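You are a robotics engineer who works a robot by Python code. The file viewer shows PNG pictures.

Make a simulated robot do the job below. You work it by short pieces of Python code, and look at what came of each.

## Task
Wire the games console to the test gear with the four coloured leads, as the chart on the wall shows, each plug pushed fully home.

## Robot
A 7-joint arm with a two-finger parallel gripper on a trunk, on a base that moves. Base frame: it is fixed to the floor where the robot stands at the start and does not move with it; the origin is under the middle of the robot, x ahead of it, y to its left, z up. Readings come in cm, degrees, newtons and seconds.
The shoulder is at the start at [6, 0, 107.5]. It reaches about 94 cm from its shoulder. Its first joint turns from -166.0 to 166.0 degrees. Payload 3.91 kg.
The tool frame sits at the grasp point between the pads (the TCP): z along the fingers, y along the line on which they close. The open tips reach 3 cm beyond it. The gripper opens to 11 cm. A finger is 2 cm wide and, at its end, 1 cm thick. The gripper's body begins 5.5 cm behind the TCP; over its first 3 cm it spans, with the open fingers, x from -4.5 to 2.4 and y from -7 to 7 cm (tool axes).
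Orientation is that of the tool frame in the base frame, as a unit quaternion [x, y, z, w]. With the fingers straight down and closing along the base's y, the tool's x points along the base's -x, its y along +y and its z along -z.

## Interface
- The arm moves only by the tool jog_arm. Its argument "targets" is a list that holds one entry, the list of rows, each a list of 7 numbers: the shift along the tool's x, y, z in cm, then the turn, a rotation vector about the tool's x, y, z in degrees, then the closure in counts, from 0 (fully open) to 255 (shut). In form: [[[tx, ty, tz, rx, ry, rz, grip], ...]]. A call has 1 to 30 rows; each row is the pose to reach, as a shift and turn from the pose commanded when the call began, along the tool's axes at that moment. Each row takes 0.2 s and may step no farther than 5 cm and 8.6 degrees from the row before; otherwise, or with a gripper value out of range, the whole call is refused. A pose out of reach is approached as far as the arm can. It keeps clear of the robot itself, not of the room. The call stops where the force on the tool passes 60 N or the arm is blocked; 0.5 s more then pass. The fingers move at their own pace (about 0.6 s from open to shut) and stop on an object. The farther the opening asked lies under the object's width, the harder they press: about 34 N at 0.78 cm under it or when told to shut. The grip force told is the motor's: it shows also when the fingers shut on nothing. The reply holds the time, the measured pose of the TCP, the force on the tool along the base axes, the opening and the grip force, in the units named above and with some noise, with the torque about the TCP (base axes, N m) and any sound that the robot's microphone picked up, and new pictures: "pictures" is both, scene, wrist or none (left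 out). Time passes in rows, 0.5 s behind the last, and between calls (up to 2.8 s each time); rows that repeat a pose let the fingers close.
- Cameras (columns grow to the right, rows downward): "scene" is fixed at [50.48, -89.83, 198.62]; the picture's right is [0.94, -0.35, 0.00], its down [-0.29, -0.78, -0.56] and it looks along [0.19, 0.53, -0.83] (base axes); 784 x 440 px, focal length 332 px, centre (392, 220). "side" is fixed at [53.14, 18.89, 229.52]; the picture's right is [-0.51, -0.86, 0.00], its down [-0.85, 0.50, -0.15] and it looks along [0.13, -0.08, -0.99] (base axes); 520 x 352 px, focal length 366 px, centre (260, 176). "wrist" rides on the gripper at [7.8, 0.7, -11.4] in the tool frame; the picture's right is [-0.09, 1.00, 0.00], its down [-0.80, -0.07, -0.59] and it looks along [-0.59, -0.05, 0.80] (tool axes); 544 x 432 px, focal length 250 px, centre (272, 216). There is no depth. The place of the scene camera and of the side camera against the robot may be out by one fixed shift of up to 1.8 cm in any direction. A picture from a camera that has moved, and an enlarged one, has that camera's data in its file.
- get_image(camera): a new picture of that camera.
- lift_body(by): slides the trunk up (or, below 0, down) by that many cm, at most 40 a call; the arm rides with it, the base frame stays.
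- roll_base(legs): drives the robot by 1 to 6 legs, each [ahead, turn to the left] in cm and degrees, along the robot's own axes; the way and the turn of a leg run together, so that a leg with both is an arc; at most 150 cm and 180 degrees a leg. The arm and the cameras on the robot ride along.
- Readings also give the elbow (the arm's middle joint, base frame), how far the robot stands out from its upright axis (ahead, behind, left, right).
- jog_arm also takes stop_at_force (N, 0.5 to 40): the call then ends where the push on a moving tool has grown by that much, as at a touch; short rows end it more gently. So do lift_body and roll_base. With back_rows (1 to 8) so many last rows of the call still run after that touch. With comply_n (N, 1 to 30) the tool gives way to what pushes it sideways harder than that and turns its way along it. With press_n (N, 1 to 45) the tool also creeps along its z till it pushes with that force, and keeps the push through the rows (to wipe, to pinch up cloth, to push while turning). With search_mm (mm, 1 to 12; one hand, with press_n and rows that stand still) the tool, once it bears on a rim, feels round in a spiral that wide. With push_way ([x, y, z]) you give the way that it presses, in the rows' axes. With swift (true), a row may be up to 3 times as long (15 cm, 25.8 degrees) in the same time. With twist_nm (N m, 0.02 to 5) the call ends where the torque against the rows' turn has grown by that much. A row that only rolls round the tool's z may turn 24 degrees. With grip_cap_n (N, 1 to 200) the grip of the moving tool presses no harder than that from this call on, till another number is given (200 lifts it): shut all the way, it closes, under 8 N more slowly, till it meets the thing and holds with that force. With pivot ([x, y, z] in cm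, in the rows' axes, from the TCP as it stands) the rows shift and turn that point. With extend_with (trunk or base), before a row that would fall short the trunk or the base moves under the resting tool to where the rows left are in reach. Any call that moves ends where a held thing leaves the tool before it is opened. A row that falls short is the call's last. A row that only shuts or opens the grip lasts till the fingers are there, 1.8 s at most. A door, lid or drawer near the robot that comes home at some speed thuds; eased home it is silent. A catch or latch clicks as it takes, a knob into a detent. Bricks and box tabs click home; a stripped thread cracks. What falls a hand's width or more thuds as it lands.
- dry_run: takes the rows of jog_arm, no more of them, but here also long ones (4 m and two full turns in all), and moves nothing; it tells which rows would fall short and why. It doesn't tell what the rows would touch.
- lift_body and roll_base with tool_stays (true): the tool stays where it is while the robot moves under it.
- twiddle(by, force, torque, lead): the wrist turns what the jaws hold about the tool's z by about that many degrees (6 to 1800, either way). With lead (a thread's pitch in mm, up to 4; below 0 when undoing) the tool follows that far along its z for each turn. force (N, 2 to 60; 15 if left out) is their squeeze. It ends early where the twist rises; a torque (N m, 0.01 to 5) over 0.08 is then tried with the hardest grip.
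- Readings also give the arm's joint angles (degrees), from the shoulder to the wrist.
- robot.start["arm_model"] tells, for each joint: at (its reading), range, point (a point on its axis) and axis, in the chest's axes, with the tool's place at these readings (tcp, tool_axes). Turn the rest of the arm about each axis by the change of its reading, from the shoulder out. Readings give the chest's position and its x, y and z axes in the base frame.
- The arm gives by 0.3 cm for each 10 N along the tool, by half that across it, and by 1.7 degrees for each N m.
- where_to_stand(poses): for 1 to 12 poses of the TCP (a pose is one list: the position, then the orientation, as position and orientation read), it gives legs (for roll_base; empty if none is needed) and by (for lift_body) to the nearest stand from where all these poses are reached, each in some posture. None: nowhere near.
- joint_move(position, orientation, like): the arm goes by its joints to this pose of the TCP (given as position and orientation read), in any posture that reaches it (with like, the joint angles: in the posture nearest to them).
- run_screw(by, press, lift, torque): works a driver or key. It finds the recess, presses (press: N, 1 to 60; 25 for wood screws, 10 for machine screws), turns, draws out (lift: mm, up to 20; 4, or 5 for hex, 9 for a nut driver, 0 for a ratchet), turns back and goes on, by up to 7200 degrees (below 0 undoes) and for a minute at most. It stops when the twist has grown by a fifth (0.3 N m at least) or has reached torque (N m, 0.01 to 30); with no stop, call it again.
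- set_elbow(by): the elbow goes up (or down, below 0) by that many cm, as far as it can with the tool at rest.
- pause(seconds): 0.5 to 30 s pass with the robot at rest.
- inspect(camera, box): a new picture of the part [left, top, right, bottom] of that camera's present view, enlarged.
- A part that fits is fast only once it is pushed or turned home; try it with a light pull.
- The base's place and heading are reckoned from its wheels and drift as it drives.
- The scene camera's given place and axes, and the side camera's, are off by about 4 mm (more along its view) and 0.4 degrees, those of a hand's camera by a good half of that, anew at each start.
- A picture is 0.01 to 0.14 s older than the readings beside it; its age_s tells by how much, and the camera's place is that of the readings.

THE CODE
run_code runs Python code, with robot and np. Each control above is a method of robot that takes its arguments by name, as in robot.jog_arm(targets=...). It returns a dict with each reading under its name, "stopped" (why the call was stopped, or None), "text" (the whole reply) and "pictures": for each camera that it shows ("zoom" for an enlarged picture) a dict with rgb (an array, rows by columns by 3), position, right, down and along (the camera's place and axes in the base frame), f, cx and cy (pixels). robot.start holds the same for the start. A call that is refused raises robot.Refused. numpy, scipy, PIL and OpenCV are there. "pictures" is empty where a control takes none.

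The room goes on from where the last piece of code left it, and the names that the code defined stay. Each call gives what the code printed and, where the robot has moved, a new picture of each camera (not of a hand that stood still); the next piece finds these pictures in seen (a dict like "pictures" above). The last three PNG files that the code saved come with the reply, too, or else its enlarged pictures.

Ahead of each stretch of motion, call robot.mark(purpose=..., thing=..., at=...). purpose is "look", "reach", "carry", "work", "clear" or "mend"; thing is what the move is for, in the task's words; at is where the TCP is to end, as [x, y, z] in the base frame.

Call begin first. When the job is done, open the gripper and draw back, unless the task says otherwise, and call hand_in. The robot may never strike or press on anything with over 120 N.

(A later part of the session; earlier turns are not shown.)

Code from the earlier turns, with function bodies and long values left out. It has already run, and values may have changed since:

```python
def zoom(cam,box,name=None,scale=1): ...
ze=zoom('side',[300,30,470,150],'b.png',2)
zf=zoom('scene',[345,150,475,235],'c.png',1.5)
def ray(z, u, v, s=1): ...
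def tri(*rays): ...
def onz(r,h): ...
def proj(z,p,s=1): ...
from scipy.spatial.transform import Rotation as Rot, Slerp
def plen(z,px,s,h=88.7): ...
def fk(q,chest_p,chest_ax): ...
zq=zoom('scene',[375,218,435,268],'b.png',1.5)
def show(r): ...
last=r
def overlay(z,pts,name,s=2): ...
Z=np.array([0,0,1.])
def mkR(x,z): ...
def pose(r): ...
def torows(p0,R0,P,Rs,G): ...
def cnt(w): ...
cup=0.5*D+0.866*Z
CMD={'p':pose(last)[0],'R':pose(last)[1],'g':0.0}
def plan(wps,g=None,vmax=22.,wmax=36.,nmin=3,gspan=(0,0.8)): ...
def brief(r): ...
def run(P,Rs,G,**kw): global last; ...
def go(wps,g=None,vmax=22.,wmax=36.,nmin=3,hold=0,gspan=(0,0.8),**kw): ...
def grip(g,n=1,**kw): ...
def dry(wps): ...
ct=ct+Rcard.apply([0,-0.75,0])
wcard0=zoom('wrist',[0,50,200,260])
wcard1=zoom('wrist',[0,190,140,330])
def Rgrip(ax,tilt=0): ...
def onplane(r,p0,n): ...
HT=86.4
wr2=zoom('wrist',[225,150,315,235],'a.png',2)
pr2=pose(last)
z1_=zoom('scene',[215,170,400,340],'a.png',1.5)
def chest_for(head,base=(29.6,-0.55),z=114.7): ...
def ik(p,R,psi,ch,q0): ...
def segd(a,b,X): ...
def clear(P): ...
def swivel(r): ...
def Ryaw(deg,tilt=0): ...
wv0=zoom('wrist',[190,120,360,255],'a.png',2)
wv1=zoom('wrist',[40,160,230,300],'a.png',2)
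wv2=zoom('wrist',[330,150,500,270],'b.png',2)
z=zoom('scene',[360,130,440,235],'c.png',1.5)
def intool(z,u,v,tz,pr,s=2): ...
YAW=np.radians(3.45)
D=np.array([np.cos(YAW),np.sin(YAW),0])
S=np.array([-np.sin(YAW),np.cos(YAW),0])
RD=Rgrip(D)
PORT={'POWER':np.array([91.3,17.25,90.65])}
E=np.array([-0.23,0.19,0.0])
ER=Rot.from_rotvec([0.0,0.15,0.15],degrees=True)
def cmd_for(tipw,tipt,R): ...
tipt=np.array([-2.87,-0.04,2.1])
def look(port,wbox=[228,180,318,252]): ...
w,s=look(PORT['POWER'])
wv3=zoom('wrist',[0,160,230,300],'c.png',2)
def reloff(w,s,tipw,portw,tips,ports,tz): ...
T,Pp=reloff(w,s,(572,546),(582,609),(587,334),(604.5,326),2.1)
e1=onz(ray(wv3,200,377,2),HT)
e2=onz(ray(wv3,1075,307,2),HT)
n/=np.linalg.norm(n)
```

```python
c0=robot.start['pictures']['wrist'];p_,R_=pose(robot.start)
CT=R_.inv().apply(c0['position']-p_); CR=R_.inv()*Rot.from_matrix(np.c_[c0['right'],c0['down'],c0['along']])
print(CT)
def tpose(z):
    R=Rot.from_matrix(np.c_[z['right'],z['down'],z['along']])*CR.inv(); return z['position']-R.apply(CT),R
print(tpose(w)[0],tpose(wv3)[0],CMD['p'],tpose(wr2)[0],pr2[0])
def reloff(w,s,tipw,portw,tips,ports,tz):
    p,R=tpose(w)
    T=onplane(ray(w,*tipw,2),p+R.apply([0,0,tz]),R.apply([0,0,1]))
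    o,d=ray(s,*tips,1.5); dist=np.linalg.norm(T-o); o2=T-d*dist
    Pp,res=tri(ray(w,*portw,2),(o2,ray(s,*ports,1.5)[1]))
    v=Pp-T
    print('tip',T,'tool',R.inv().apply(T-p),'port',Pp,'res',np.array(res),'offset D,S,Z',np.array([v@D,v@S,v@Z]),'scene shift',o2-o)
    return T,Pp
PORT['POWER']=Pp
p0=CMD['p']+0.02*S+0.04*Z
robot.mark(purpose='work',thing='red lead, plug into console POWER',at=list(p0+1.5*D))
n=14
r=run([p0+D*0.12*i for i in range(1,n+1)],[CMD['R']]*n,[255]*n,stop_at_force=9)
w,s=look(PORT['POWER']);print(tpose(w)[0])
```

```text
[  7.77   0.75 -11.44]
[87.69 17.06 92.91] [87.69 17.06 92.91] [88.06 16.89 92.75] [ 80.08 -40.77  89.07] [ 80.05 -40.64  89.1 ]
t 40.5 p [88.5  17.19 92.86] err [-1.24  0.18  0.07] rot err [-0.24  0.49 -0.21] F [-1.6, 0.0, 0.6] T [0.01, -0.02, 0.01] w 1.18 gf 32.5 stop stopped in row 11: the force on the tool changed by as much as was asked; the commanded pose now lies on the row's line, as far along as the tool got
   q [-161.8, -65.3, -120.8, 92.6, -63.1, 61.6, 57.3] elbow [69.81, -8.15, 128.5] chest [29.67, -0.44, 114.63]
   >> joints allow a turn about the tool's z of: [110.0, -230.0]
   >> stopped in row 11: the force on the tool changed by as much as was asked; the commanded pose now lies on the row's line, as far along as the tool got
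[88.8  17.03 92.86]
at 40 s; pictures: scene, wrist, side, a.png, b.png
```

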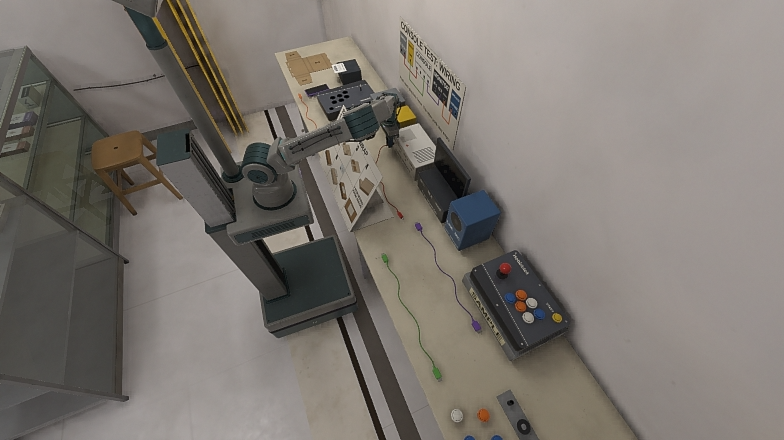

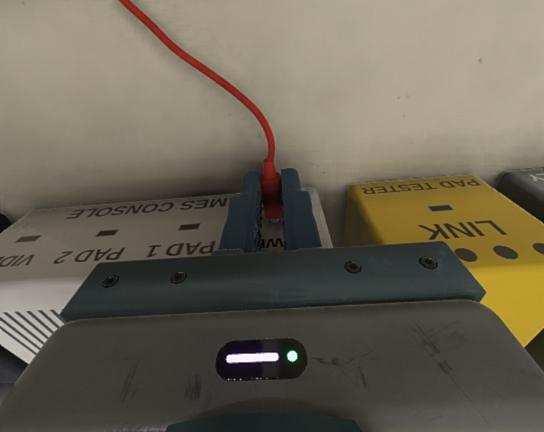

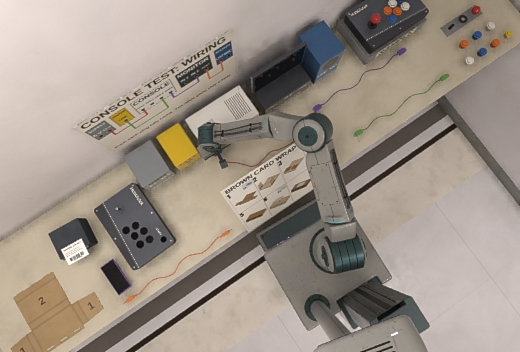

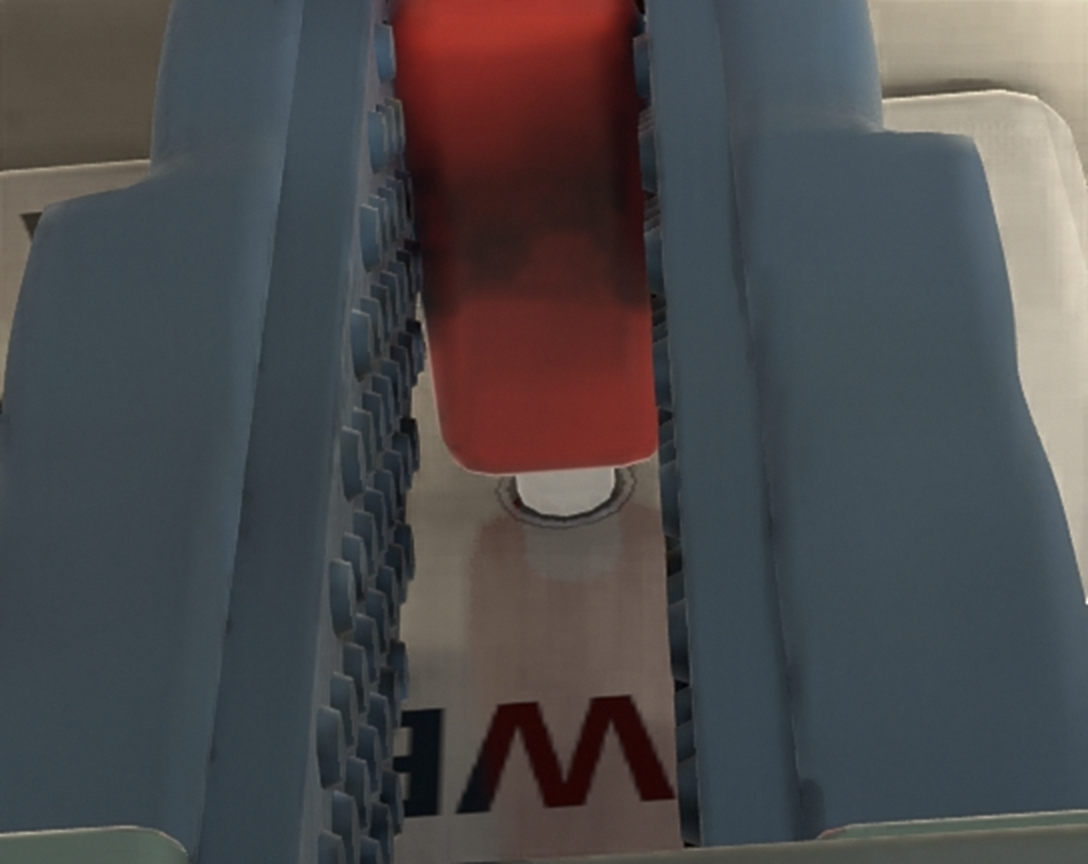

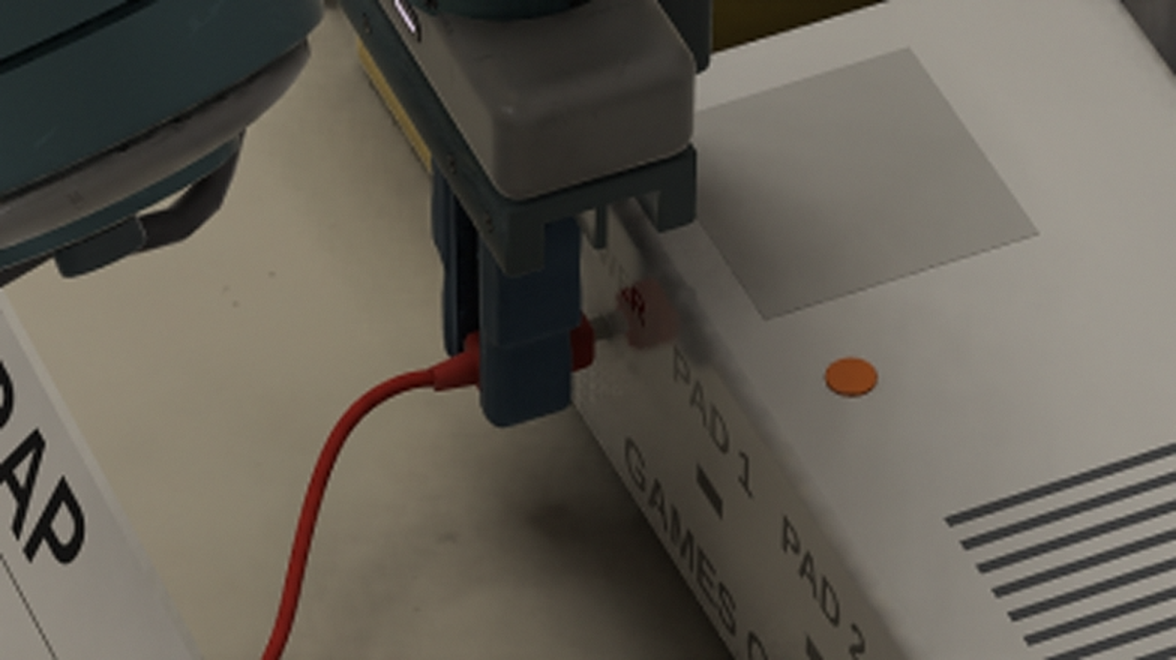

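```python
def rel(steps,g=None,**kw):
    """rows as base-frame shifts from the commanded pose"""
    g=CMD['g'] if g is None else g
    return run([CMD['p']+np.array(d) for d in steps],[CMD['R']]*len(steps),[g]*len(steps),**kw)
r=rel([D*0.1*i for i in range(1,11)],stop_at_force=24)
w,s=look(PORT['POWER']);print(tpose(w)[0])
```

```text
t 42.8 p [89.06 17.16 92.8 ] err [-0.44 -0.09 -0.06] rot err [-0.01  0.38  0.02] F [-9.5, -1.7, -0.7] T [-0.01, 0.23, 0.01] w 1.18 gf 32.6 stop None
   q [-161.6, -66.0, -120.7, 91.1, -62.9, 61.9, 55.9] elbow [70.29, -8.4, 128.54] chest [29.32, -0.16, 114.6]
   >> joints allow a turn about the tool's z of: [120.0, -230.0]
   >> heard: snap
[89.04 17.13 92.78]
at 43 s; pictures: scene, wrist, side, a.png, b.png
```

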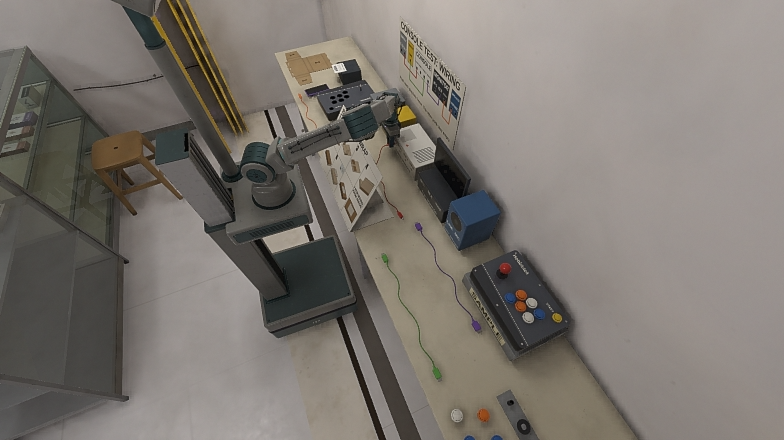

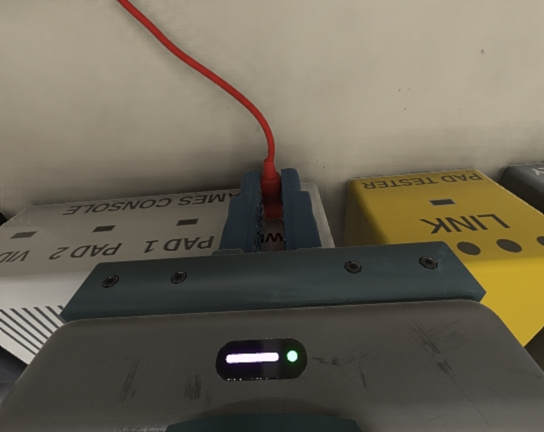

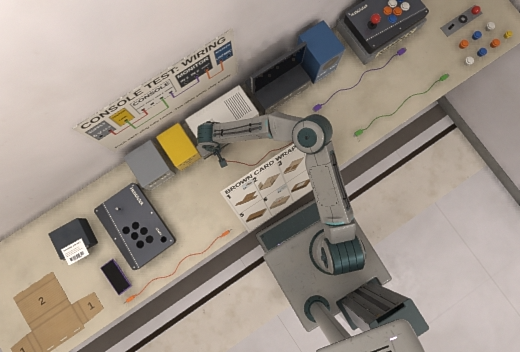

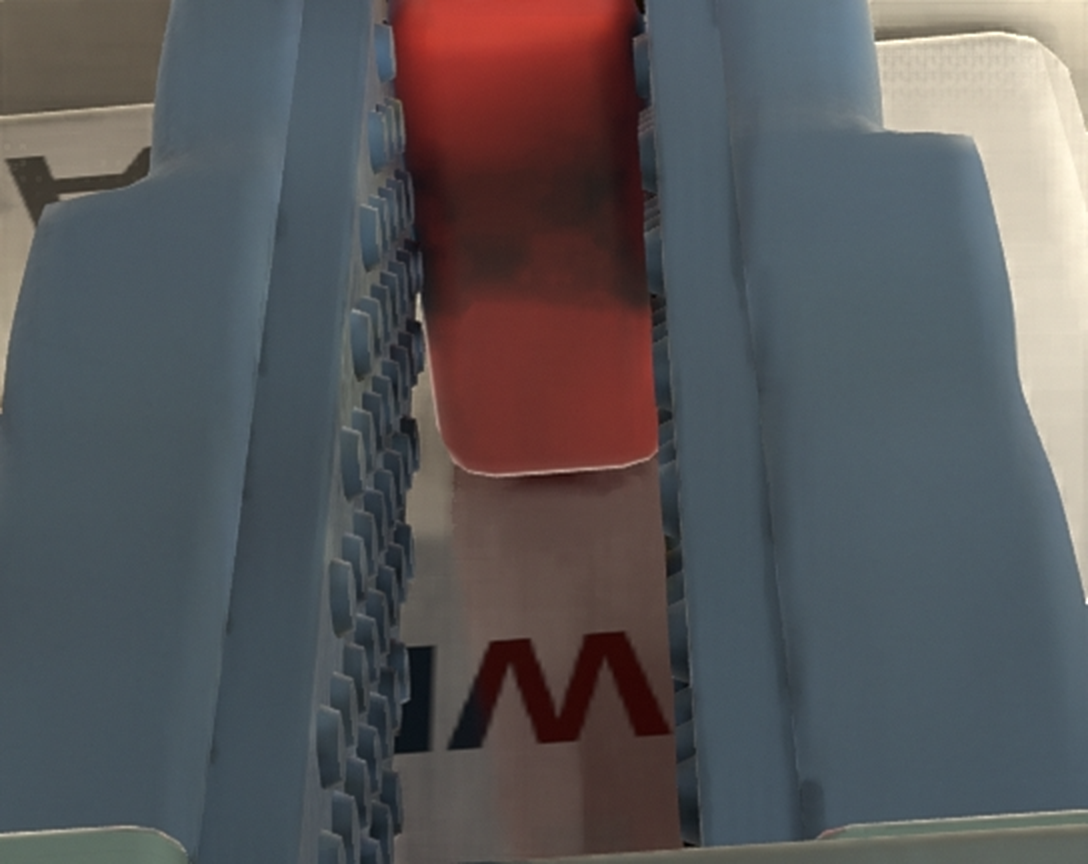

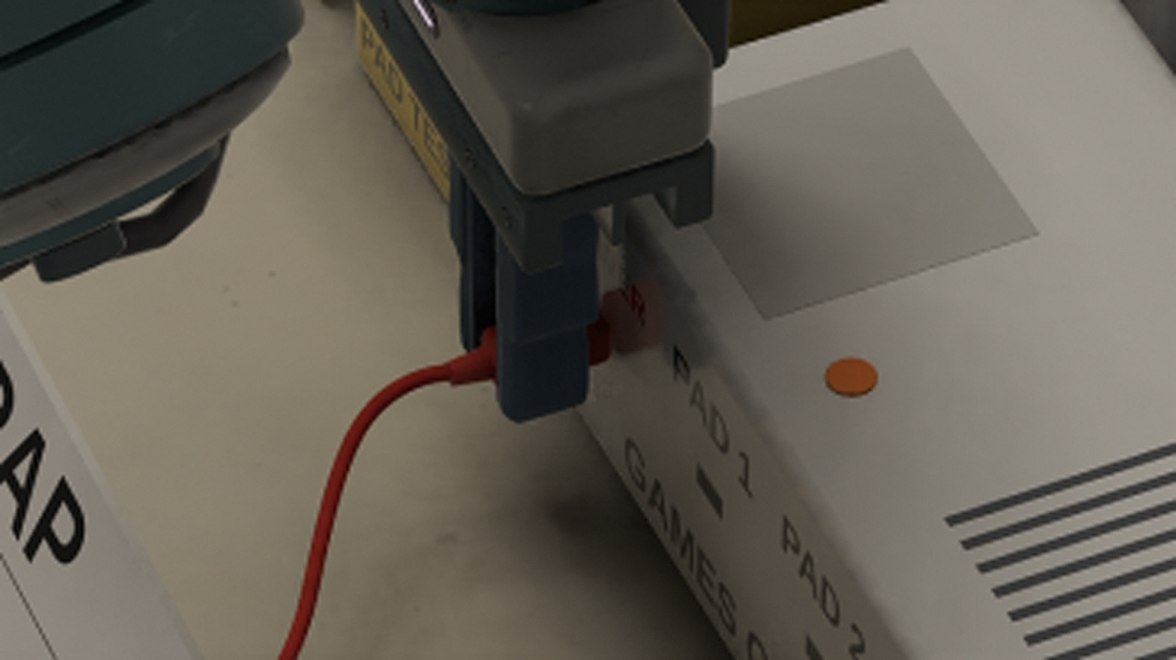

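```python
r=rel([-D*0.14,-D*0.28,-D*0.28,-D*0.28])
w,s=look(PORT['POWER']);print(tpose(w)[0])
zB=zoom('scene',[370,185,435,235],'c.png',1.5)
```

```text
t 43.7 p [89.05 17.15 92.79] err [-0.17 -0.08 -0.07] rot err [0.11 0.15 0.02] F [-5.2, -0.8, 1.3] T [-0.01, 0.11, 0.08] w 1.18 gf 33.2 stop None
   q [-161.6, -65.8, -120.7, 91.5, -63.1, 61.6, 56.3] elbow [70.12, -8.32, 128.29] chest [29.52, -0.36, 114.64]
   >> mean force: [-5.96, -0.48, 0.37]
   >> joints allow a turn about the tool's z of: [110.0, -230.0]
[89.05 17.06 92.82]
at 44 s; pictures: scene, wrist, side, a.png, b.png, c.png
```

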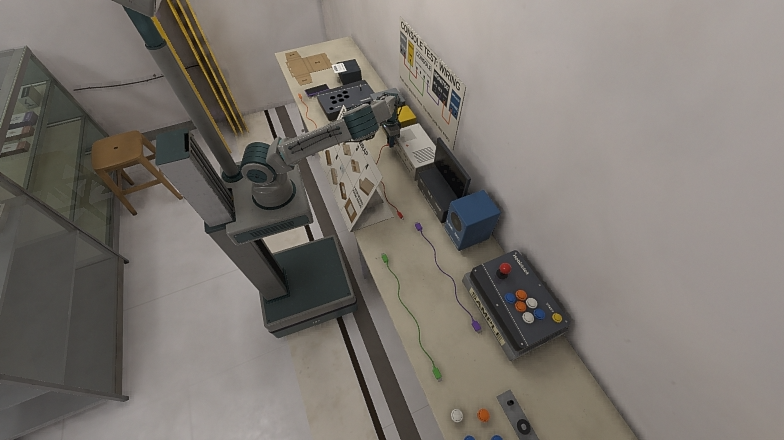

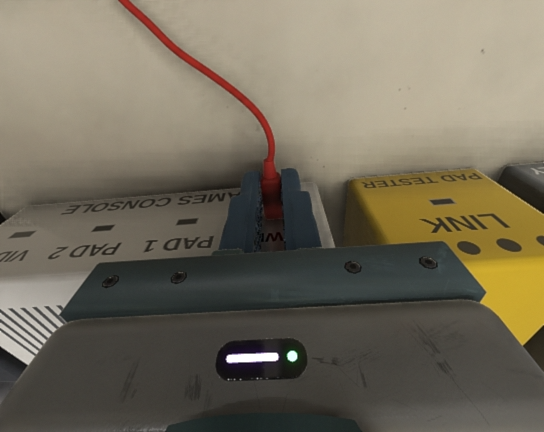

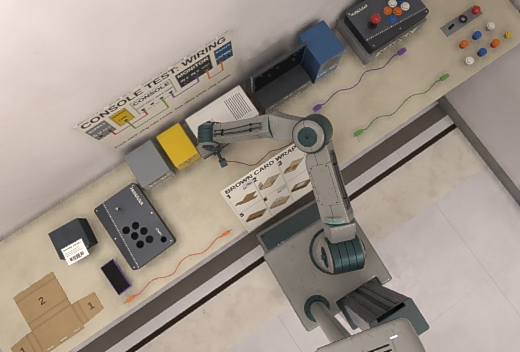

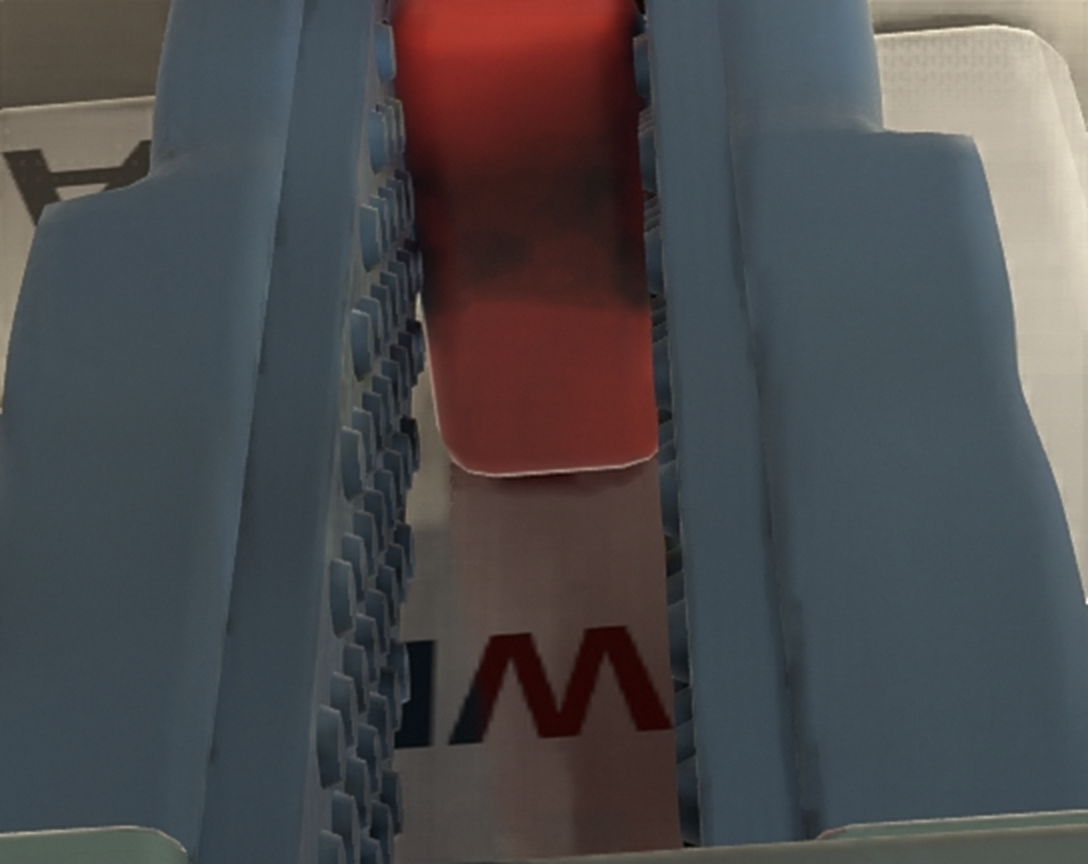

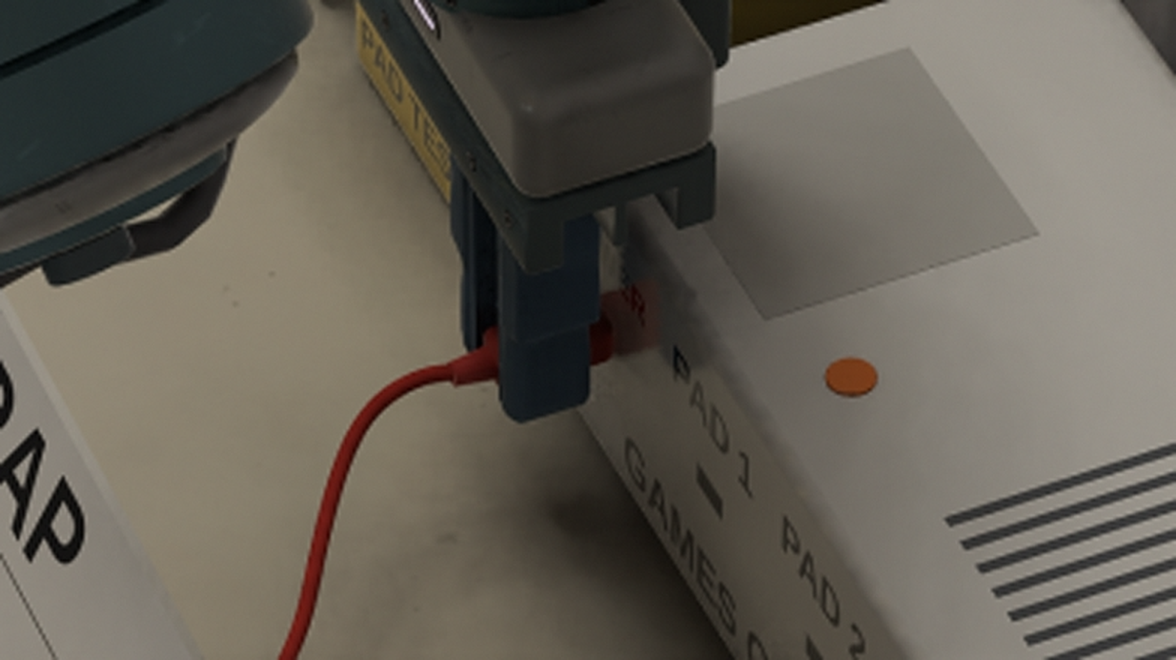

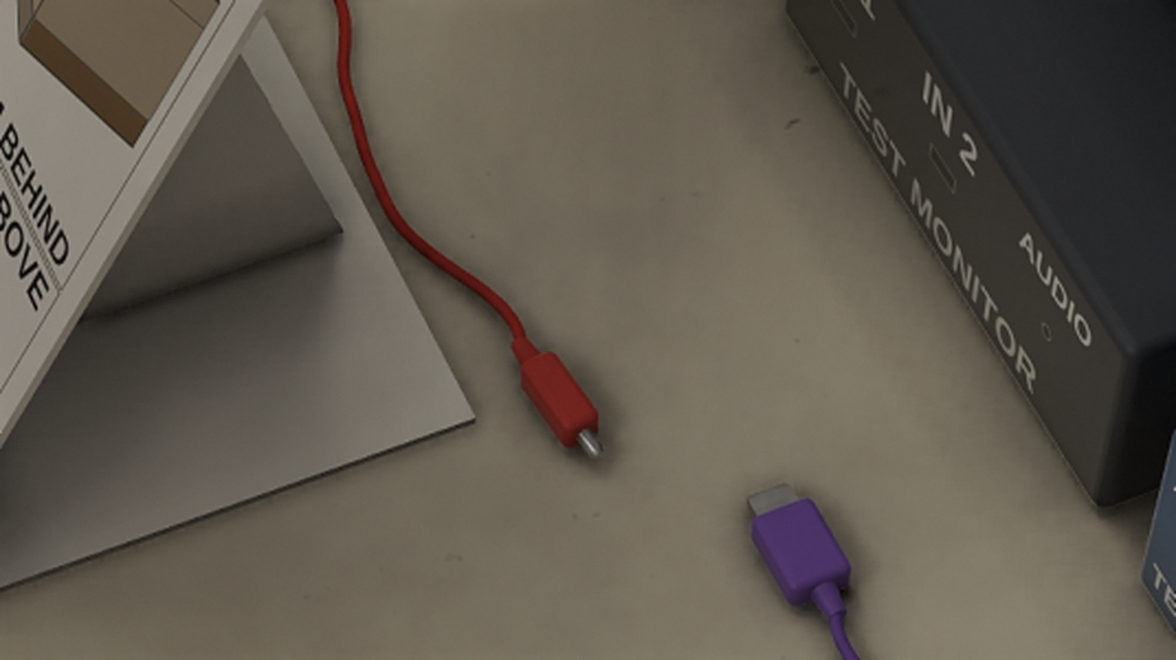

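```python
r=rel([-D*x for x in (0.15,0.28,0.38,0.45,0.45,0.45)])
w,s=look(PORT['POWER']);print(tpose(w)[0])
```

```text
t 45.0 p [89.03 17.16 92.77] err [ 0.26 -0.05 -0.09] rot err [ 0.01 -0.31  0.02] F [3.4, 1.3, 1.2] T [0.03, -0.07, 0.06] w 1.18 gf 32.8 stop None
   q [-161.8, -65.3, -120.9, 92.3, -63.6, 61.1, 57.2] elbow [70.25, -8.02, 128.59] chest [29.68, -0.51, 114.61]
   >> mean force: [4.32, 0.85, 0.38]
   >> joints allow a turn about the tool's z of: [110.0, -230.0]
[89.05 17.12 92.77]
at 45 s; pictures: scene, wrist, side, a.png, b.png
```

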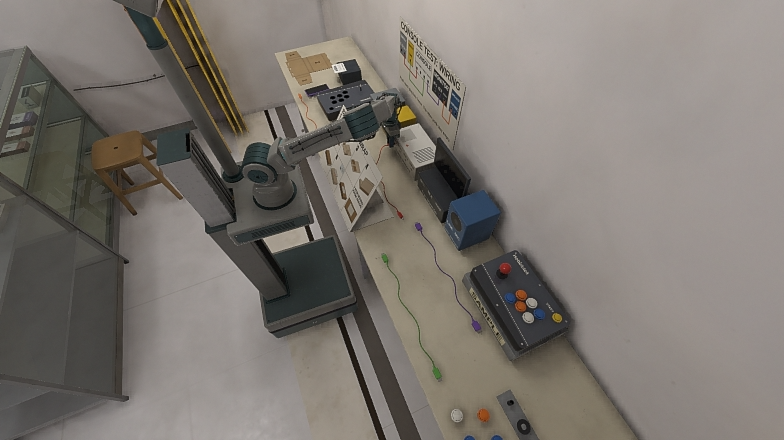

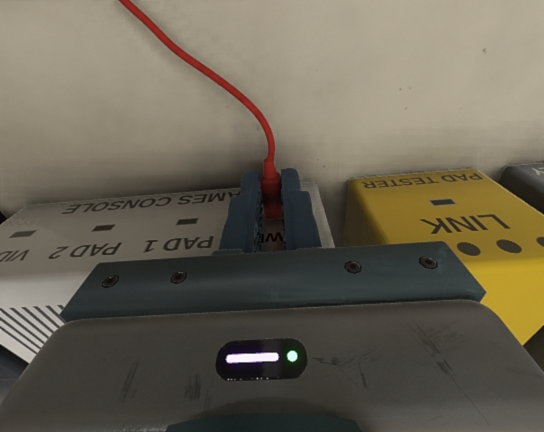

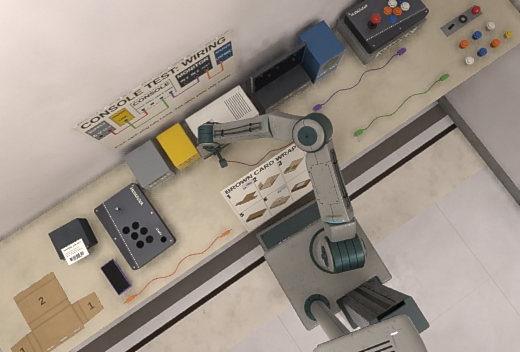

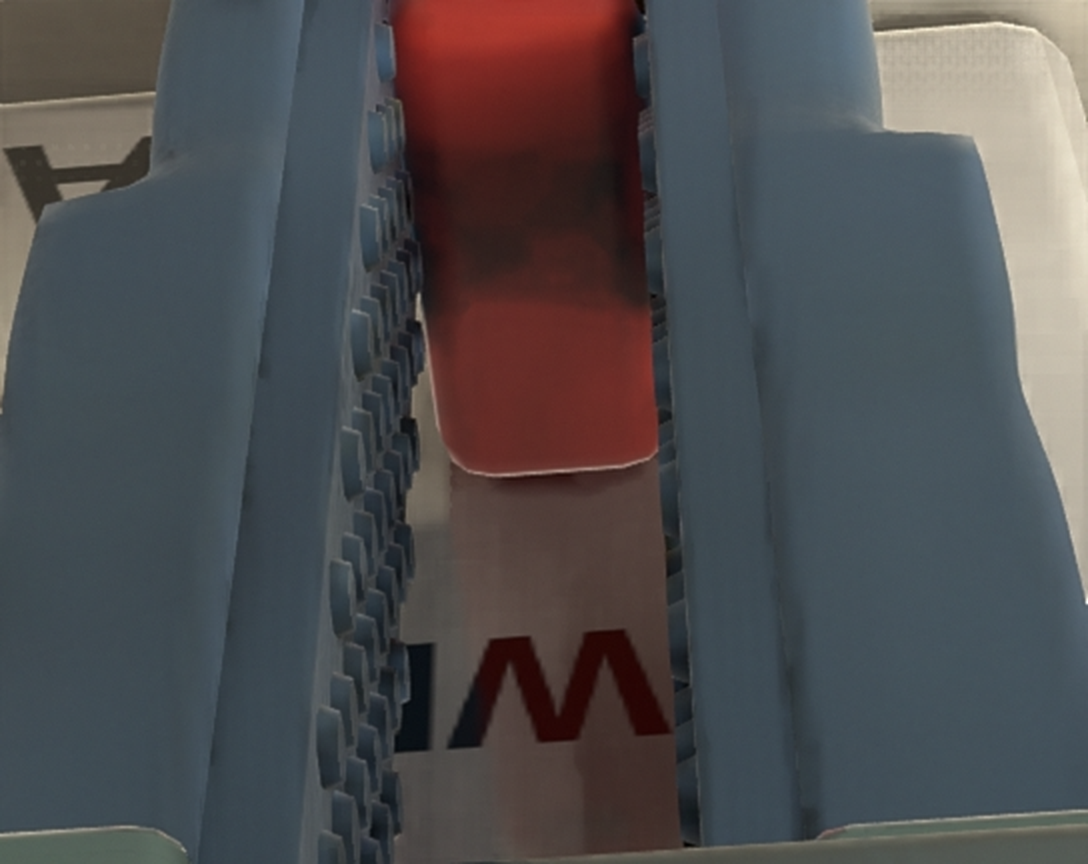

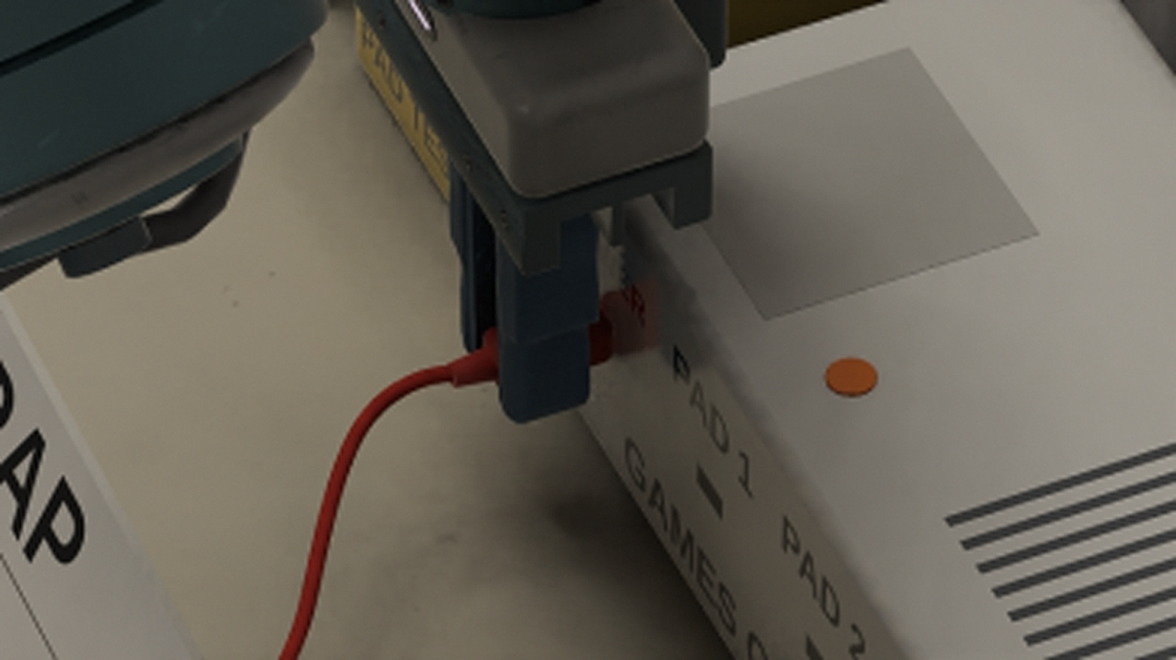

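```python
SO=np.array([-0.35,-1.22,-1.35])
def sray(z,u,v,s=1.5):
    o,d=ray(z,u,v,s);return o+SO,d
print('check redA from scene',onz(sray(zq,795,525),HT+1.1),'(wrist: 80.3,-40.3)')
print('foot corner',onz(sray(zB,476,419),HT+0.2))
bB=onz(sray(zB,519,343),HT+0.6);tB=onz(sray(zB,597,452),HT+0.6);print(bB,tB,np.degrees(np.arctan2(*(tB-bB)[[1,0]])))
print('card top R',onz(sray(z1_,882,27),112.6),ct-9.5*D-21*S)
# card as a point cloud
def cardcloud(top):
    X=[top+S*s-cup*t for s in np.linspace(-21,21,43) for t in np.linspace(0,30,21)]
    base=top-cup*30.2
    for s in (-12.5,12.5):
        apex=top-cup*9; back=base+D*18.3
        for a in np.linspace(0,1,20): X.append(apex*(1-a)+back*a+S*s)
    return np.array(X)
CARD=cardcloud(ct-9.5*D+[-0.25,0.2,-0.2])
def boxd(X,lo,hi): return np.linalg.norm(np.maximum(0,np.maximum(np.array(lo)-X,X-np.array(hi))),axis=1).min()
def handclear(p,R,X,wd=3):
    L=R.inv().apply(X-p)
    return dict(fing=boxd(L,[-1,-wd/2-1.3,-5.5],[1,wd/2+1.3,3]),body=min(boxd(L,[-2.6,-6,-10.5],[2.6,6,-5.3]),boxd(L,[-4.5,-2.3,-11],[-2.5,2.3,-6.3])),cam=np.linalg.norm(L-[8.8,0.8,-12.7],axis=1).min()-2.6,
      flange=segd(np.array([0,0,-11.]),np.array([0,0,-18.]),L)-4,wrist=np.linalg.norm(L-[0,0,-20.5],axis=1).min()-6)
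def allclear(p,R,P,X=None):
    X=CARD if X is None else X
    d=handclear(p,R,X);d['fore']=segd(P[3],P[5],X)-4.3;d['upper']=segd(P[1],P[3],X)-6.5
    return {k:round(float(v),1) for k,v in d.items()}
def Rfull(yaw,tilt=0,roll=0):
    ax=np.array([np.cos(np.radians(yaw)),np.sin(np.radians(yaw)),0]);return Rot.from_rotvec(ax*roll,degrees=True)*Ryaw(yaw,tilt)
axB=(tB-bB)/np.linalg.norm(tB-bB);yB=np.degrees(np.arctan2(axB[1],axB[0]));gB=tB-axB*2.85
ch=(np.array(last['chest position']),np.array(last['chest axes']))
for roll in (0,-8,-12,-16):
  for psi in (0,30,55,80):
    R=Rfull(yB,0,roll);p=gB-R.apply([0,0,2.2])
    q,P,e=ik(p,R,psi,ch,[30,45,30,90,-20,50,90]);print(roll,psi,q.round(),P[5].round(),allclear(p,R,P),round(e,2))
```

```text
check redA from scene [ 80.16 -40.4   87.5 ] (wrist: 80.3,-40.3)
foot corner [ 77.57 -18.97  86.6 ]
[ 79.72 -16.99  87.  ] [ 80.5  -21.65  87.  ] -80.4960337060105
card top R [ 73.43 -19.23 112.6 ] [ 73.89 -19.63 112.8 ]
0 0 [ 23.  43.  -0. 111.   0.  26.  58.] [ 80. -19. 110.] {'fing': 7.7, 'body': 6.4, 'cam': 6.2, 'flange': 4.3, 'wrist': 1.0, 'fore': -0.1, 'upper': 20.1} 0.0
0 30 [ 53.  51.  40. 111. -54.  38. 101.] [ 80. -19. 110.] {'fing': 7.7, 'body': 6.4, 'cam': 6.2, 'flange': 4.3, 'wrist': 1.0, 'fore': -1.4, 'upper': 21.6} 0.0
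0 55 [ 68.  67.  63. 111. -75.  57. 114.] [ 80. -19. 110.] {'fing': 7.7, 'body': 6.4, 'cam': 6.2, 'flange': 4.3, 'wrist': 1.0, 'fore': -2.0, 'upper': 21.4} 0.0
0 80 [ 74.  85.  80. 111. -90.  78. 117.] [ 80. -19. 110.] {'fing': 7.7, 'body': 6.4, 'cam': 6.2, 'flange': 4.3, 'wrist': 1.0, 'fore': -1.3, 'upper': 19.8} 0.0
-8 0 [ 21.  46.  -0. 105.  -7.  36.  65.] [ 83. -18. 109.] {'fing': 7.7, 'body': 6.5, 'cam': 8.1, 'flange': 6.8, 'wrist': 4.1, 'fore': 2.0, 'upper': 18.7} 0.0
-8 30 [ 49.  53.  38. 105. -49.  48.  98.] [ 83. -18. 109.] {'fing': 7.7, 'body': 6.5, 'cam': 8.1, 'flange': 6.8, 'wrist': 4.1, 'fore': 0.4, 'upper': 19.7} 0.0
-8 55 [ 63.  68.  62. 105. -70.  66. 110.] [ 83. -18. 109.] {'fing': 7.7, 'body': 6.5, 'cam': 8.1, 'flange': 6.8, 'wrist': 4.1, 'fore': -0.9, 'upper': 19.0} 0.0
-8 80 [ 70.  86.  79. 105. -86.  86. 115.] [ 83. -18. 109.] {'fing': 7.7, 'body': 6.5, 'cam': 8.1, 'flange': 6.8, 'wrist': 4.1, 'fore': -0.5, 'upper': 17.6} 0.0
-12 0 [ 20.  47.  -0. 102.  -9.  41.  68.] [ 85. -18. 109.] {'fing': 7.7, 'body': 6.7, 'cam': 8.9, 'flange': 8.1, 'wrist': 5.6, 'fore': 2.9, 'upper': 17.9} 0.0
-12 30 [ 47.  54.  38. 102. -47.  53.  97.] [ 85. -18. 109.] {'fing': 7.7, 'body': 6.7, 'cam': 8.9, 'flange': 8.1, 'wrist': 5.6, 'fore': 1.1, 'upper': 18.6} 0.0
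-12 55 [ 61.  69.  61. 102. -68.  70. 109.] [ 85. -18. 109.] {'fing': 7.7, 'body': 6.7, 'cam': 8.9, 'flange': 8.1, 'wrist': 5.6, 'fore': -0.4, 'upper': 17.8} 0.0
-12 80 [ 67.  86.  79. 102. -84.  89. 114.] [ 85. -18. 109.] {'fing': 7.7, 'body': 6.7, 'cam': 8.9, 'flange': 8.1, 'wrist': 5.6, 'fore': -0.2, 'upper': 16.4} 0.0
-16 0 [ 19.  49.  -0.  99. -10.  47.  70.] [ 86. -18. 109.] {'fing': 7.7, 'body': 6.9, 'cam': 9.7, 'flange': 9.5, 'wrist': 7.2, 'fore': 3.7, 'upper': 17.0} 0.0
-16 30 [ 45.  56.  37.  99. -46.  58.  96.] [ 86. -18. 109.] {'fing': 7.7, 'body': 6.9, 'cam': 9.7, 'flange': 9.5, 'wrist': 7.2, 'fore': 1.7, 'upper': 17.4} 0.0
-16 55 [ 59.  69.  60.  99. -66.  74. 108.] [ 86. -18. 109.] {'fing': 7.7, 'body': 6.9, 'cam': 9.7, 'flange': 9.5, 'wrist': 7.2, 'fore': -0.0, 'upper': 16.4} 0.0
-16 80 [ 65.  87.  79.  99. -82.  93. 113.] [ 86. -18. 109.] {'fing': 7.7, 'body': 6.9, 'cam': 9.7, 'flange': 9.5, 'wrist': 7.2, 'fore': 0.1, 'upper': 15.2} 0.0
at 45 s; pictures: none, as the robot has not moved
```

```python
def jl(qa,qb):
    T=np.array([fk(qa+(qb-qa)*t,*ch)[0] for t in np.linspace(0,1,25)])
    tc=T[:,7]; dev=max(segd(tc[0],tc[-1]+1e-6,x[None]) for x in tc)
    return dev,min(tc[0,2],tc[-1,2])-tc[:,2].min(),np.linalg.norm(np.diff(tc,axis=0),axis=1).sum(),tc
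qn=np.array(last['joint angles'])
A=[];B=[]
for p in ([86,14,118],[78,5,120],[70,0,120],[70,-10,122],[62,-5,122],[62,-15,122],[75,-15,120]):
    for yaw in (0,-40):
        q,P,e=ik(np.array(p,float),Ryaw(yaw),55,ch,qn);A.append((p,yaw,q,e))
for p in ([83,-19,118],[76,-19,120],[70,-19,122],[62,-19,122]):
    for psi in (0,20):
        q,P,e=ik(np.array(p,float),Rfull(-80,0,0),psi,ch,[25,25,0,100,0,60,70]);B.append((p,psi,q,e))
res=[]
for a in A:
    for b in B:
        dev,sink,L,tc=jl(a[2],b[2]);tot=L+np.linalg.norm(np.array(a[0])-[87,16,116])+np.linalg.norm(np.array(b[0])-[83,-19,116])
        res.append((round(tot),round(dev,1),round(sink,1),a[0],a[1],b[0],b[1],a[2].round(),b[2].round()))
res.sort(key=lambda x:x[0])
for x in res[:14]:print(x)
print()
for x in [x for x in res if x[1]<18][:10]:print(x)
```

```text
(62, np.float64(17.6), np.float64(0.0), [78, 5, 120], 0, [83, -19, 118], 0, array([-123.,  -44.,  -82.,  107.,  -45.,   83.,   51.]), array([21., 20., -0., 93.,  0., 67., 58.]))
(62, np.float64(15.0), np.float64(0.0), [78, 5, 120], 0, [76, -19, 120], 0, array([-123.,  -44.,  -82.,  107.,  -45.,   83.,   51.]), array([ 24.,  10.,  -0., 104.,   0.,  66.,  55.]))
(62, np.float64(17.6), np.float64(0.0), [78, 5, 120], -40, [83, -19, 118], 0, array([-123.,  -44.,  -82.,  107.,  -45.,   83.,   91.]), array([21., 20., -0., 93.,  0., 67., 58.]))
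(62, np.float64(15.0), np.float64(0.0), [78, 5, 120], -40, [76, -19, 120], 0, array([-123.,  -44.,  -82.,  107.,  -45.,   83.,   91.]), array([ 24.,  10.,  -0., 104.,   0.,  66.,  55.]))
(63, np.float64(10.9), np.float64(0.0), [70, 0, 120], 0, [76, -19, 120], 0, array([-102.,  -44.,  -68.,  121.,  -41.,   82.,   49.]), array([ 24.,  10.,  -0., 104.,   0.,  66.,  55.]))
(63, np.float64(10.9), np.float64(0.0), [70, 0, 120], -40, [76, -19, 120], 0, array([-102.,  -44.,  -68.,  121.,  -41.,   82.,   89.]), array([ 24.,  10.,  -0., 104.,   0.,  66.,  55.]))
(64, np.float64(12.6), np.float64(0.0), [70, 0, 120], 0, [83, -19, 118], 0, array([-102.,  -44.,  -68.,  121.,  -41.,   82.,   49.]), array([21., 20., -0., 93.,  0., 67., 58.]))
(64, np.float64(12.6), np.float64(0.0), [70, 0, 120], -40, [83, -19, 118], 0, array([-102.,  -44.,  -68.,  121.,  -41.,   82.,   89.]), array([21., 20., -0., 93.,  0., 67., 58.]))
(65, np.float64(12.2), np.float64(0.0), [78, 5, 120], 0, [70, -19, 122], 0, array([-123.,  -44.,  -82.,  107.,  -45.,   83.,   51.]), array([ 26.,   1.,  -2., 111.,   0.,  68.,  51.]))
(65, np.float64(12.1), np.float64(0.0), [78, 5, 120], -40, [70, -19, 122], 0, array([-123.,  -44.,  -82.,  107.,  -45.,   83.,   91.]), array([ 26.,   1.,  -2., 111.,   0.,  68.,  51.]))
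(65, np.float64(9.2), np.float64(0.0), [70, 0, 120], 0, [70, -19, 122], 0, array([-102.,  -44.,  -68.,  121.,  -41.,   82.,   49.]), array([ 26.,   1.,  -2., 111.,   0.,  68.,  51.]))
(65, np.float64(9.2), np.float64(0.0), [70, 0, 120], -40, [70, -19, 122], 0, array([-102.,  -44.,  -68.,  121.,  -41.,   82.,   89.]), array([ 26.,   1.,  -2., 111.,   0.,  68.,  51.]))
(66, np.float64(1.6), np.float64(0.0), [70, -10, 122], 0, [62, -19, 122], 20, array([-87., -43., -68., 116., -40.,  84.,  31.]), array([-31., -18., -55., 121., -16.,  70.,  64.]))
(66, np.float64(1.6), np.float64(0.0), [70, -10, 122], -40, [62, -19, 122], 20, array([-87., -43., -68., 116., -40.,  84.,  71.]), array([-31., -18., -55., 121., -16.,  70.,  64.]))

(62, np.float64(17.6), np.float64(0.0), [78, 5, 120], 0, [83, -19, 118], 0, array([-123.,  -44.,  -82.,  107.,  -45.,   83.,   51.]), array([21., 20., -0., 93.,  0., 67., 58.]))
(62, np.float64(15.0), np.float64(0.0), [78, 5, 120], 0, [76, -19, 120], 0, array([-123.,  -44.,  -82.,  107.,  -45.,   83.,   51.]), array([ 24.,  10.,  -0., 104.,   0.,  66.,  55.]))
(62, np.float64(17.6), np.float64(0.0), [78, 5, 120], -40, [83, -19, 118], 0, array([-123.,  -44.,  -82.,  107.,  -45.,   83.,   91.]), array([21., 20., -0., 93.,  0., 67., 58.]))
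(62, np.float64(15.0), np.float64(0.0), [78, 5, 120], -40, [76, -19, 120], 0, array([-123.,  -44.,  -82.,  107.,  -45.,   83.,   91.]), array([ 24.,  10.,  -0., 104.,   0.,  66.,  55.]))
(63, np.float64(10.9), np.float64(0.0), [70, 0, 120], 0, [76, -19, 120], 0, array([-102.,  -44.,  -68.,  121.,  -41.,   82.,   49.]), array([ 24.,  10.,  -0., 104.,   0.,  66.,  55.]))
(63, np.float64(10.9), np.float64(0.0), [70, 0, 120], -40, [76, -19, 120], 0, array([-102.,  -44.,  -68.,  121.,  -41.,   82.,   89.]), array([ 24.,  10.,  -0., 104.,   0.,  66.,  55.]))
(64, np.float64(12.6), np.float64(0.0), [70, 0, 120], 0, [83, -19, 118], 0, array([-102.,  -44.,  -68.,  121.,  -41.,   82.,   49.]), array([21., 20., -0., 93.,  0., 67., 58.]))
(64, np.float64(12.6), np.float64(0.0), [70, 0, 120], -40, [83, -19, 118], 0, array([-102.,  -44.,  -68.,  121.,  -41.,   82.,   89.]), array([21., 20., -0., 93.,  0., 67., 58.]))
(65, np.float64(12.2), np.float64(0.0), [78, 5, 120], 0, [70, -19, 122], 0, array([-123.,  -44.,  -82.,  107.,  -45.,   83.,   51.]), array([ 26.,   1.,  -2., 111.,   0.,  68.,  51.]))
(65, np.float64(12.1), np.float64(0.0), [78, 5, 120], -40, [70, -19, 122], 0, array([-123.,  -44.,  -82.,  107.,  -45.,   83.,   91.]), array([ 26.,   1.,  -2., 111.,   0.,  68.,  51.]))
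at 45 s; pictures: none, as the robot has not moved
```

```python
def boxcloud(c0,s0,s1,d1,h,d0=0):
    X=[]
    for s in np.linspace(s0,s1,int(abs(s1-s0))+2):
        for d in np.linspace(d0,d1,int(d1-d0)+2): X.append(c0+S*s+D*d+Z*h)
        for hh in np.linspace(0,h,int(h)+2): X.append(c0+S*s+D*d0+Z*hh)
    for s in (s0,s1):
        for d in np.linspace(d0,d1,int(d1-d0)+2):
            for hh in np.linspace(0,h,int(h)+2): X.append(c0+S*s+D*d+Z*hh)
    return np.array(X)
F0=np.array([91.2,17.25,HT])
print('screen',onplane(sray(zf,1060,222),F0+S*(-45.6),S)-F0,onplane(sray(zf,1038,232),F0+S*(-45.6),S)-F0, tri(sray(zf,1060,222),(lambda r:(r[0]+SO,r[1]))(ray(ze,55,67,2))))
GEAR=np.vstack([boxcloud(F0,-21.3,3.3,15,8.7),boxcloud(F0,6,16,14,10),boxcloud(F0,18,30,14,11.1),boxcloud(F0,-46,-23.5,12,8.2),boxcloud(F0,-46,-23.5,10.5,21,8),boxcloud(F0,-60,-48,13,17.6)])
def check(wps,psi=None,step=2):
    P,Rs,G=plan(wps);q=np.array(last['joint angles']);psi=swivel(last)[0] if psi is None else psi
    ch=(np.array(last['chest position']),np.array(last['chest axes']));m={};Q=[]
    for i in list(range(0,len(P),step))+[len(P)-1]:
        q,PP,e=ik(P[i],Rs[i],psi,ch,q);Q.append(q)
        for k,v in allclear(P[i],Rs[i],PP).items(): m['card '+k]=min(m.get('card '+k,(99,)),(v,i))
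        for k,v in handclear(P[i],Rs[i],GEAR).items(): m['gear '+k]=min(m.get('gear '+k,(99,)),(round(float(v),1),i))
    print(len(P),'rows',{k:v for k,v in m.items() if v[0]<6});print('  q range',np.min(Q,0).round(),np.max(Q,0).round())
    return min(v[0] for k,v in m.items() if k.startswith('card'))
wps=[(CMD['p']+Z*4+D*0.1,RD),([86.5,14,110],RD),([83,10,119],Ryaw(-10)),([76,3,123],Ryaw(-25))]
if check(wps)>2:
    robot.mark(purpose='clear',thing='red lead, plug in console POWER',at=[76,3,123])
    run([CMD['p']+0.18*D]*2,[CMD['R']]*2,[cnt(1.4),cnt(3)])
    r=go(wps,vmax=20)
    Rt=Rfull(yB,0,-5);pt=np.array([79,-18.5,122.])
    q,P,e=ik(pt,Rt,0,ch,[25,25,0,100,0,60,70]);print(q,jl(np.array(last['joint angles']),q)[:3])
    robot.mark(purpose='reach',thing='red lead, second plug',at=[gB[0],gB[1],89.4])
    r=robot.joint_move(position=list(pt),orientation=list(Rt.as_quat()),like=list(q));last=r;CMD.update(p=pt,R=Rt);brief(r);print(swivel(r))
```

```text
screen [ 11.75 -44.97  22.84] [ 10.64 -45.04  22.67] (array([101.3 , -29.12, 111.07]), [np.float64(0.47977234488616227), np.float64(0.4797723448861827)])
11 rows {'card cam': (5.7, 2), 'gear fing': (1.4, 0), 'gear body': (2.7, 0)}
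  q range [-161.  -64. -120.   93.  -63.   62.   51.] [-115.  -40.  -78.  107.  -40.   85.   71.]
t 45.6 p [89.06 17.09 92.75] err [ 0.11 -0.13 -0.11] rot err [ 0.01 -0.31  0.02] F [1.0, -0.6, -0.2] T [-0.03, 0.01, -0.01] w 2.99 gf 0.0 stop None
   q [-161.7, -65.4, -120.9, 92.3, -63.6, 61.0, 57.1] elbow [70.25, -8.02, 128.59] chest [29.65, -0.52, 114.61]
   >> joints allow a turn about the tool's z of: [110.0, -230.0]
t 48.4 p [ 76.13   2.96 122.96] err [ 0.13 -0.04 -0.04] rot err [0.02 0.11 0.04] F [0.1, 1.6, 0.1] T [0.02, 0.01, 0.01] w 2.99 gf 0.0 stop None
   q [-114.1, -28.8, -86.5, 106.5, -29.8, 77.4, 60.2] elbow [46.16, -15.01, 148.03] chest [29.75, -0.51, 114.65]
   >> joints allow a turn about the tool's z of: [130.0, -260.0]
[21.25 14.91 -0.4  93.53 -2.66 75.44 59.64] (np.float64(11.124223663073156), np.float64(0.0), np.float64(32.01406647574409))
t 53.7 p [ 78.92 -18.6  121.96] err [-0.08 -0.1  -0.04] rot err [ 0.26 -0.1  -0.09] F [-0.5, -0.1, 0.5] T [0.0, 0.05, 0.03] w 2.99 gf 0.1 stop None
   q [20.4, 15.7, -1.4, 93.0, -2.2, 75.4, 59.5] elbow [48.34, -4.94, 149.99] chest [29.75, -0.55, 114.66]
(np.float64(-0.2900527449245347), [33.2, 30.3, 10.7])
at 54 s; pictures: scene, wrist, side
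```

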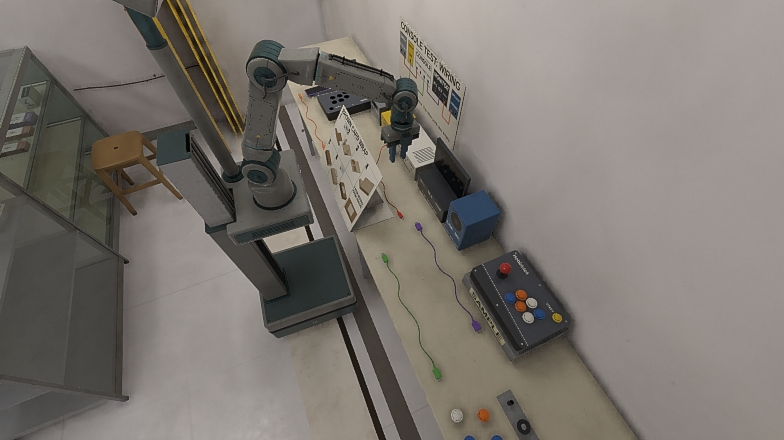

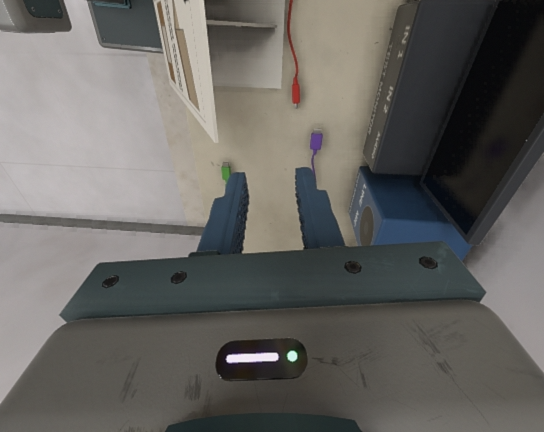

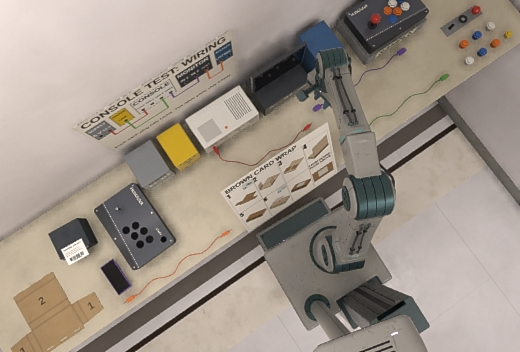

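```python
wB0=zoom('wrist',[200,40,345,155])
overlay(wB0,{'b':bB,'t':tB,'corner':np.array([73.55,-19.3,112.6])},'a.png')
zs=zoom('scene',[280,35,440,170])
P,_=fk(last['joint angles'],last['chest position'],last['chest axes'])
u=(P[5]-P[3])/np.linalg.norm(P[5]-P[3]);v=P[5]-zs['position'];nn=np.cross(u,v);nn/=np.linalg.norm(nn)
overlay(zs,{**{f'{t}{sg}':P[5]-u*t+nn*4.3*sg-SO for t in (0,8,14,20) for sg in (-1,0,1)}},'b.png',1.5)
zz=zoom('side',[190,125,250,165],'c.png',2)
```

```text
at 54 s; pictures: a.png, b.png, c.png
```

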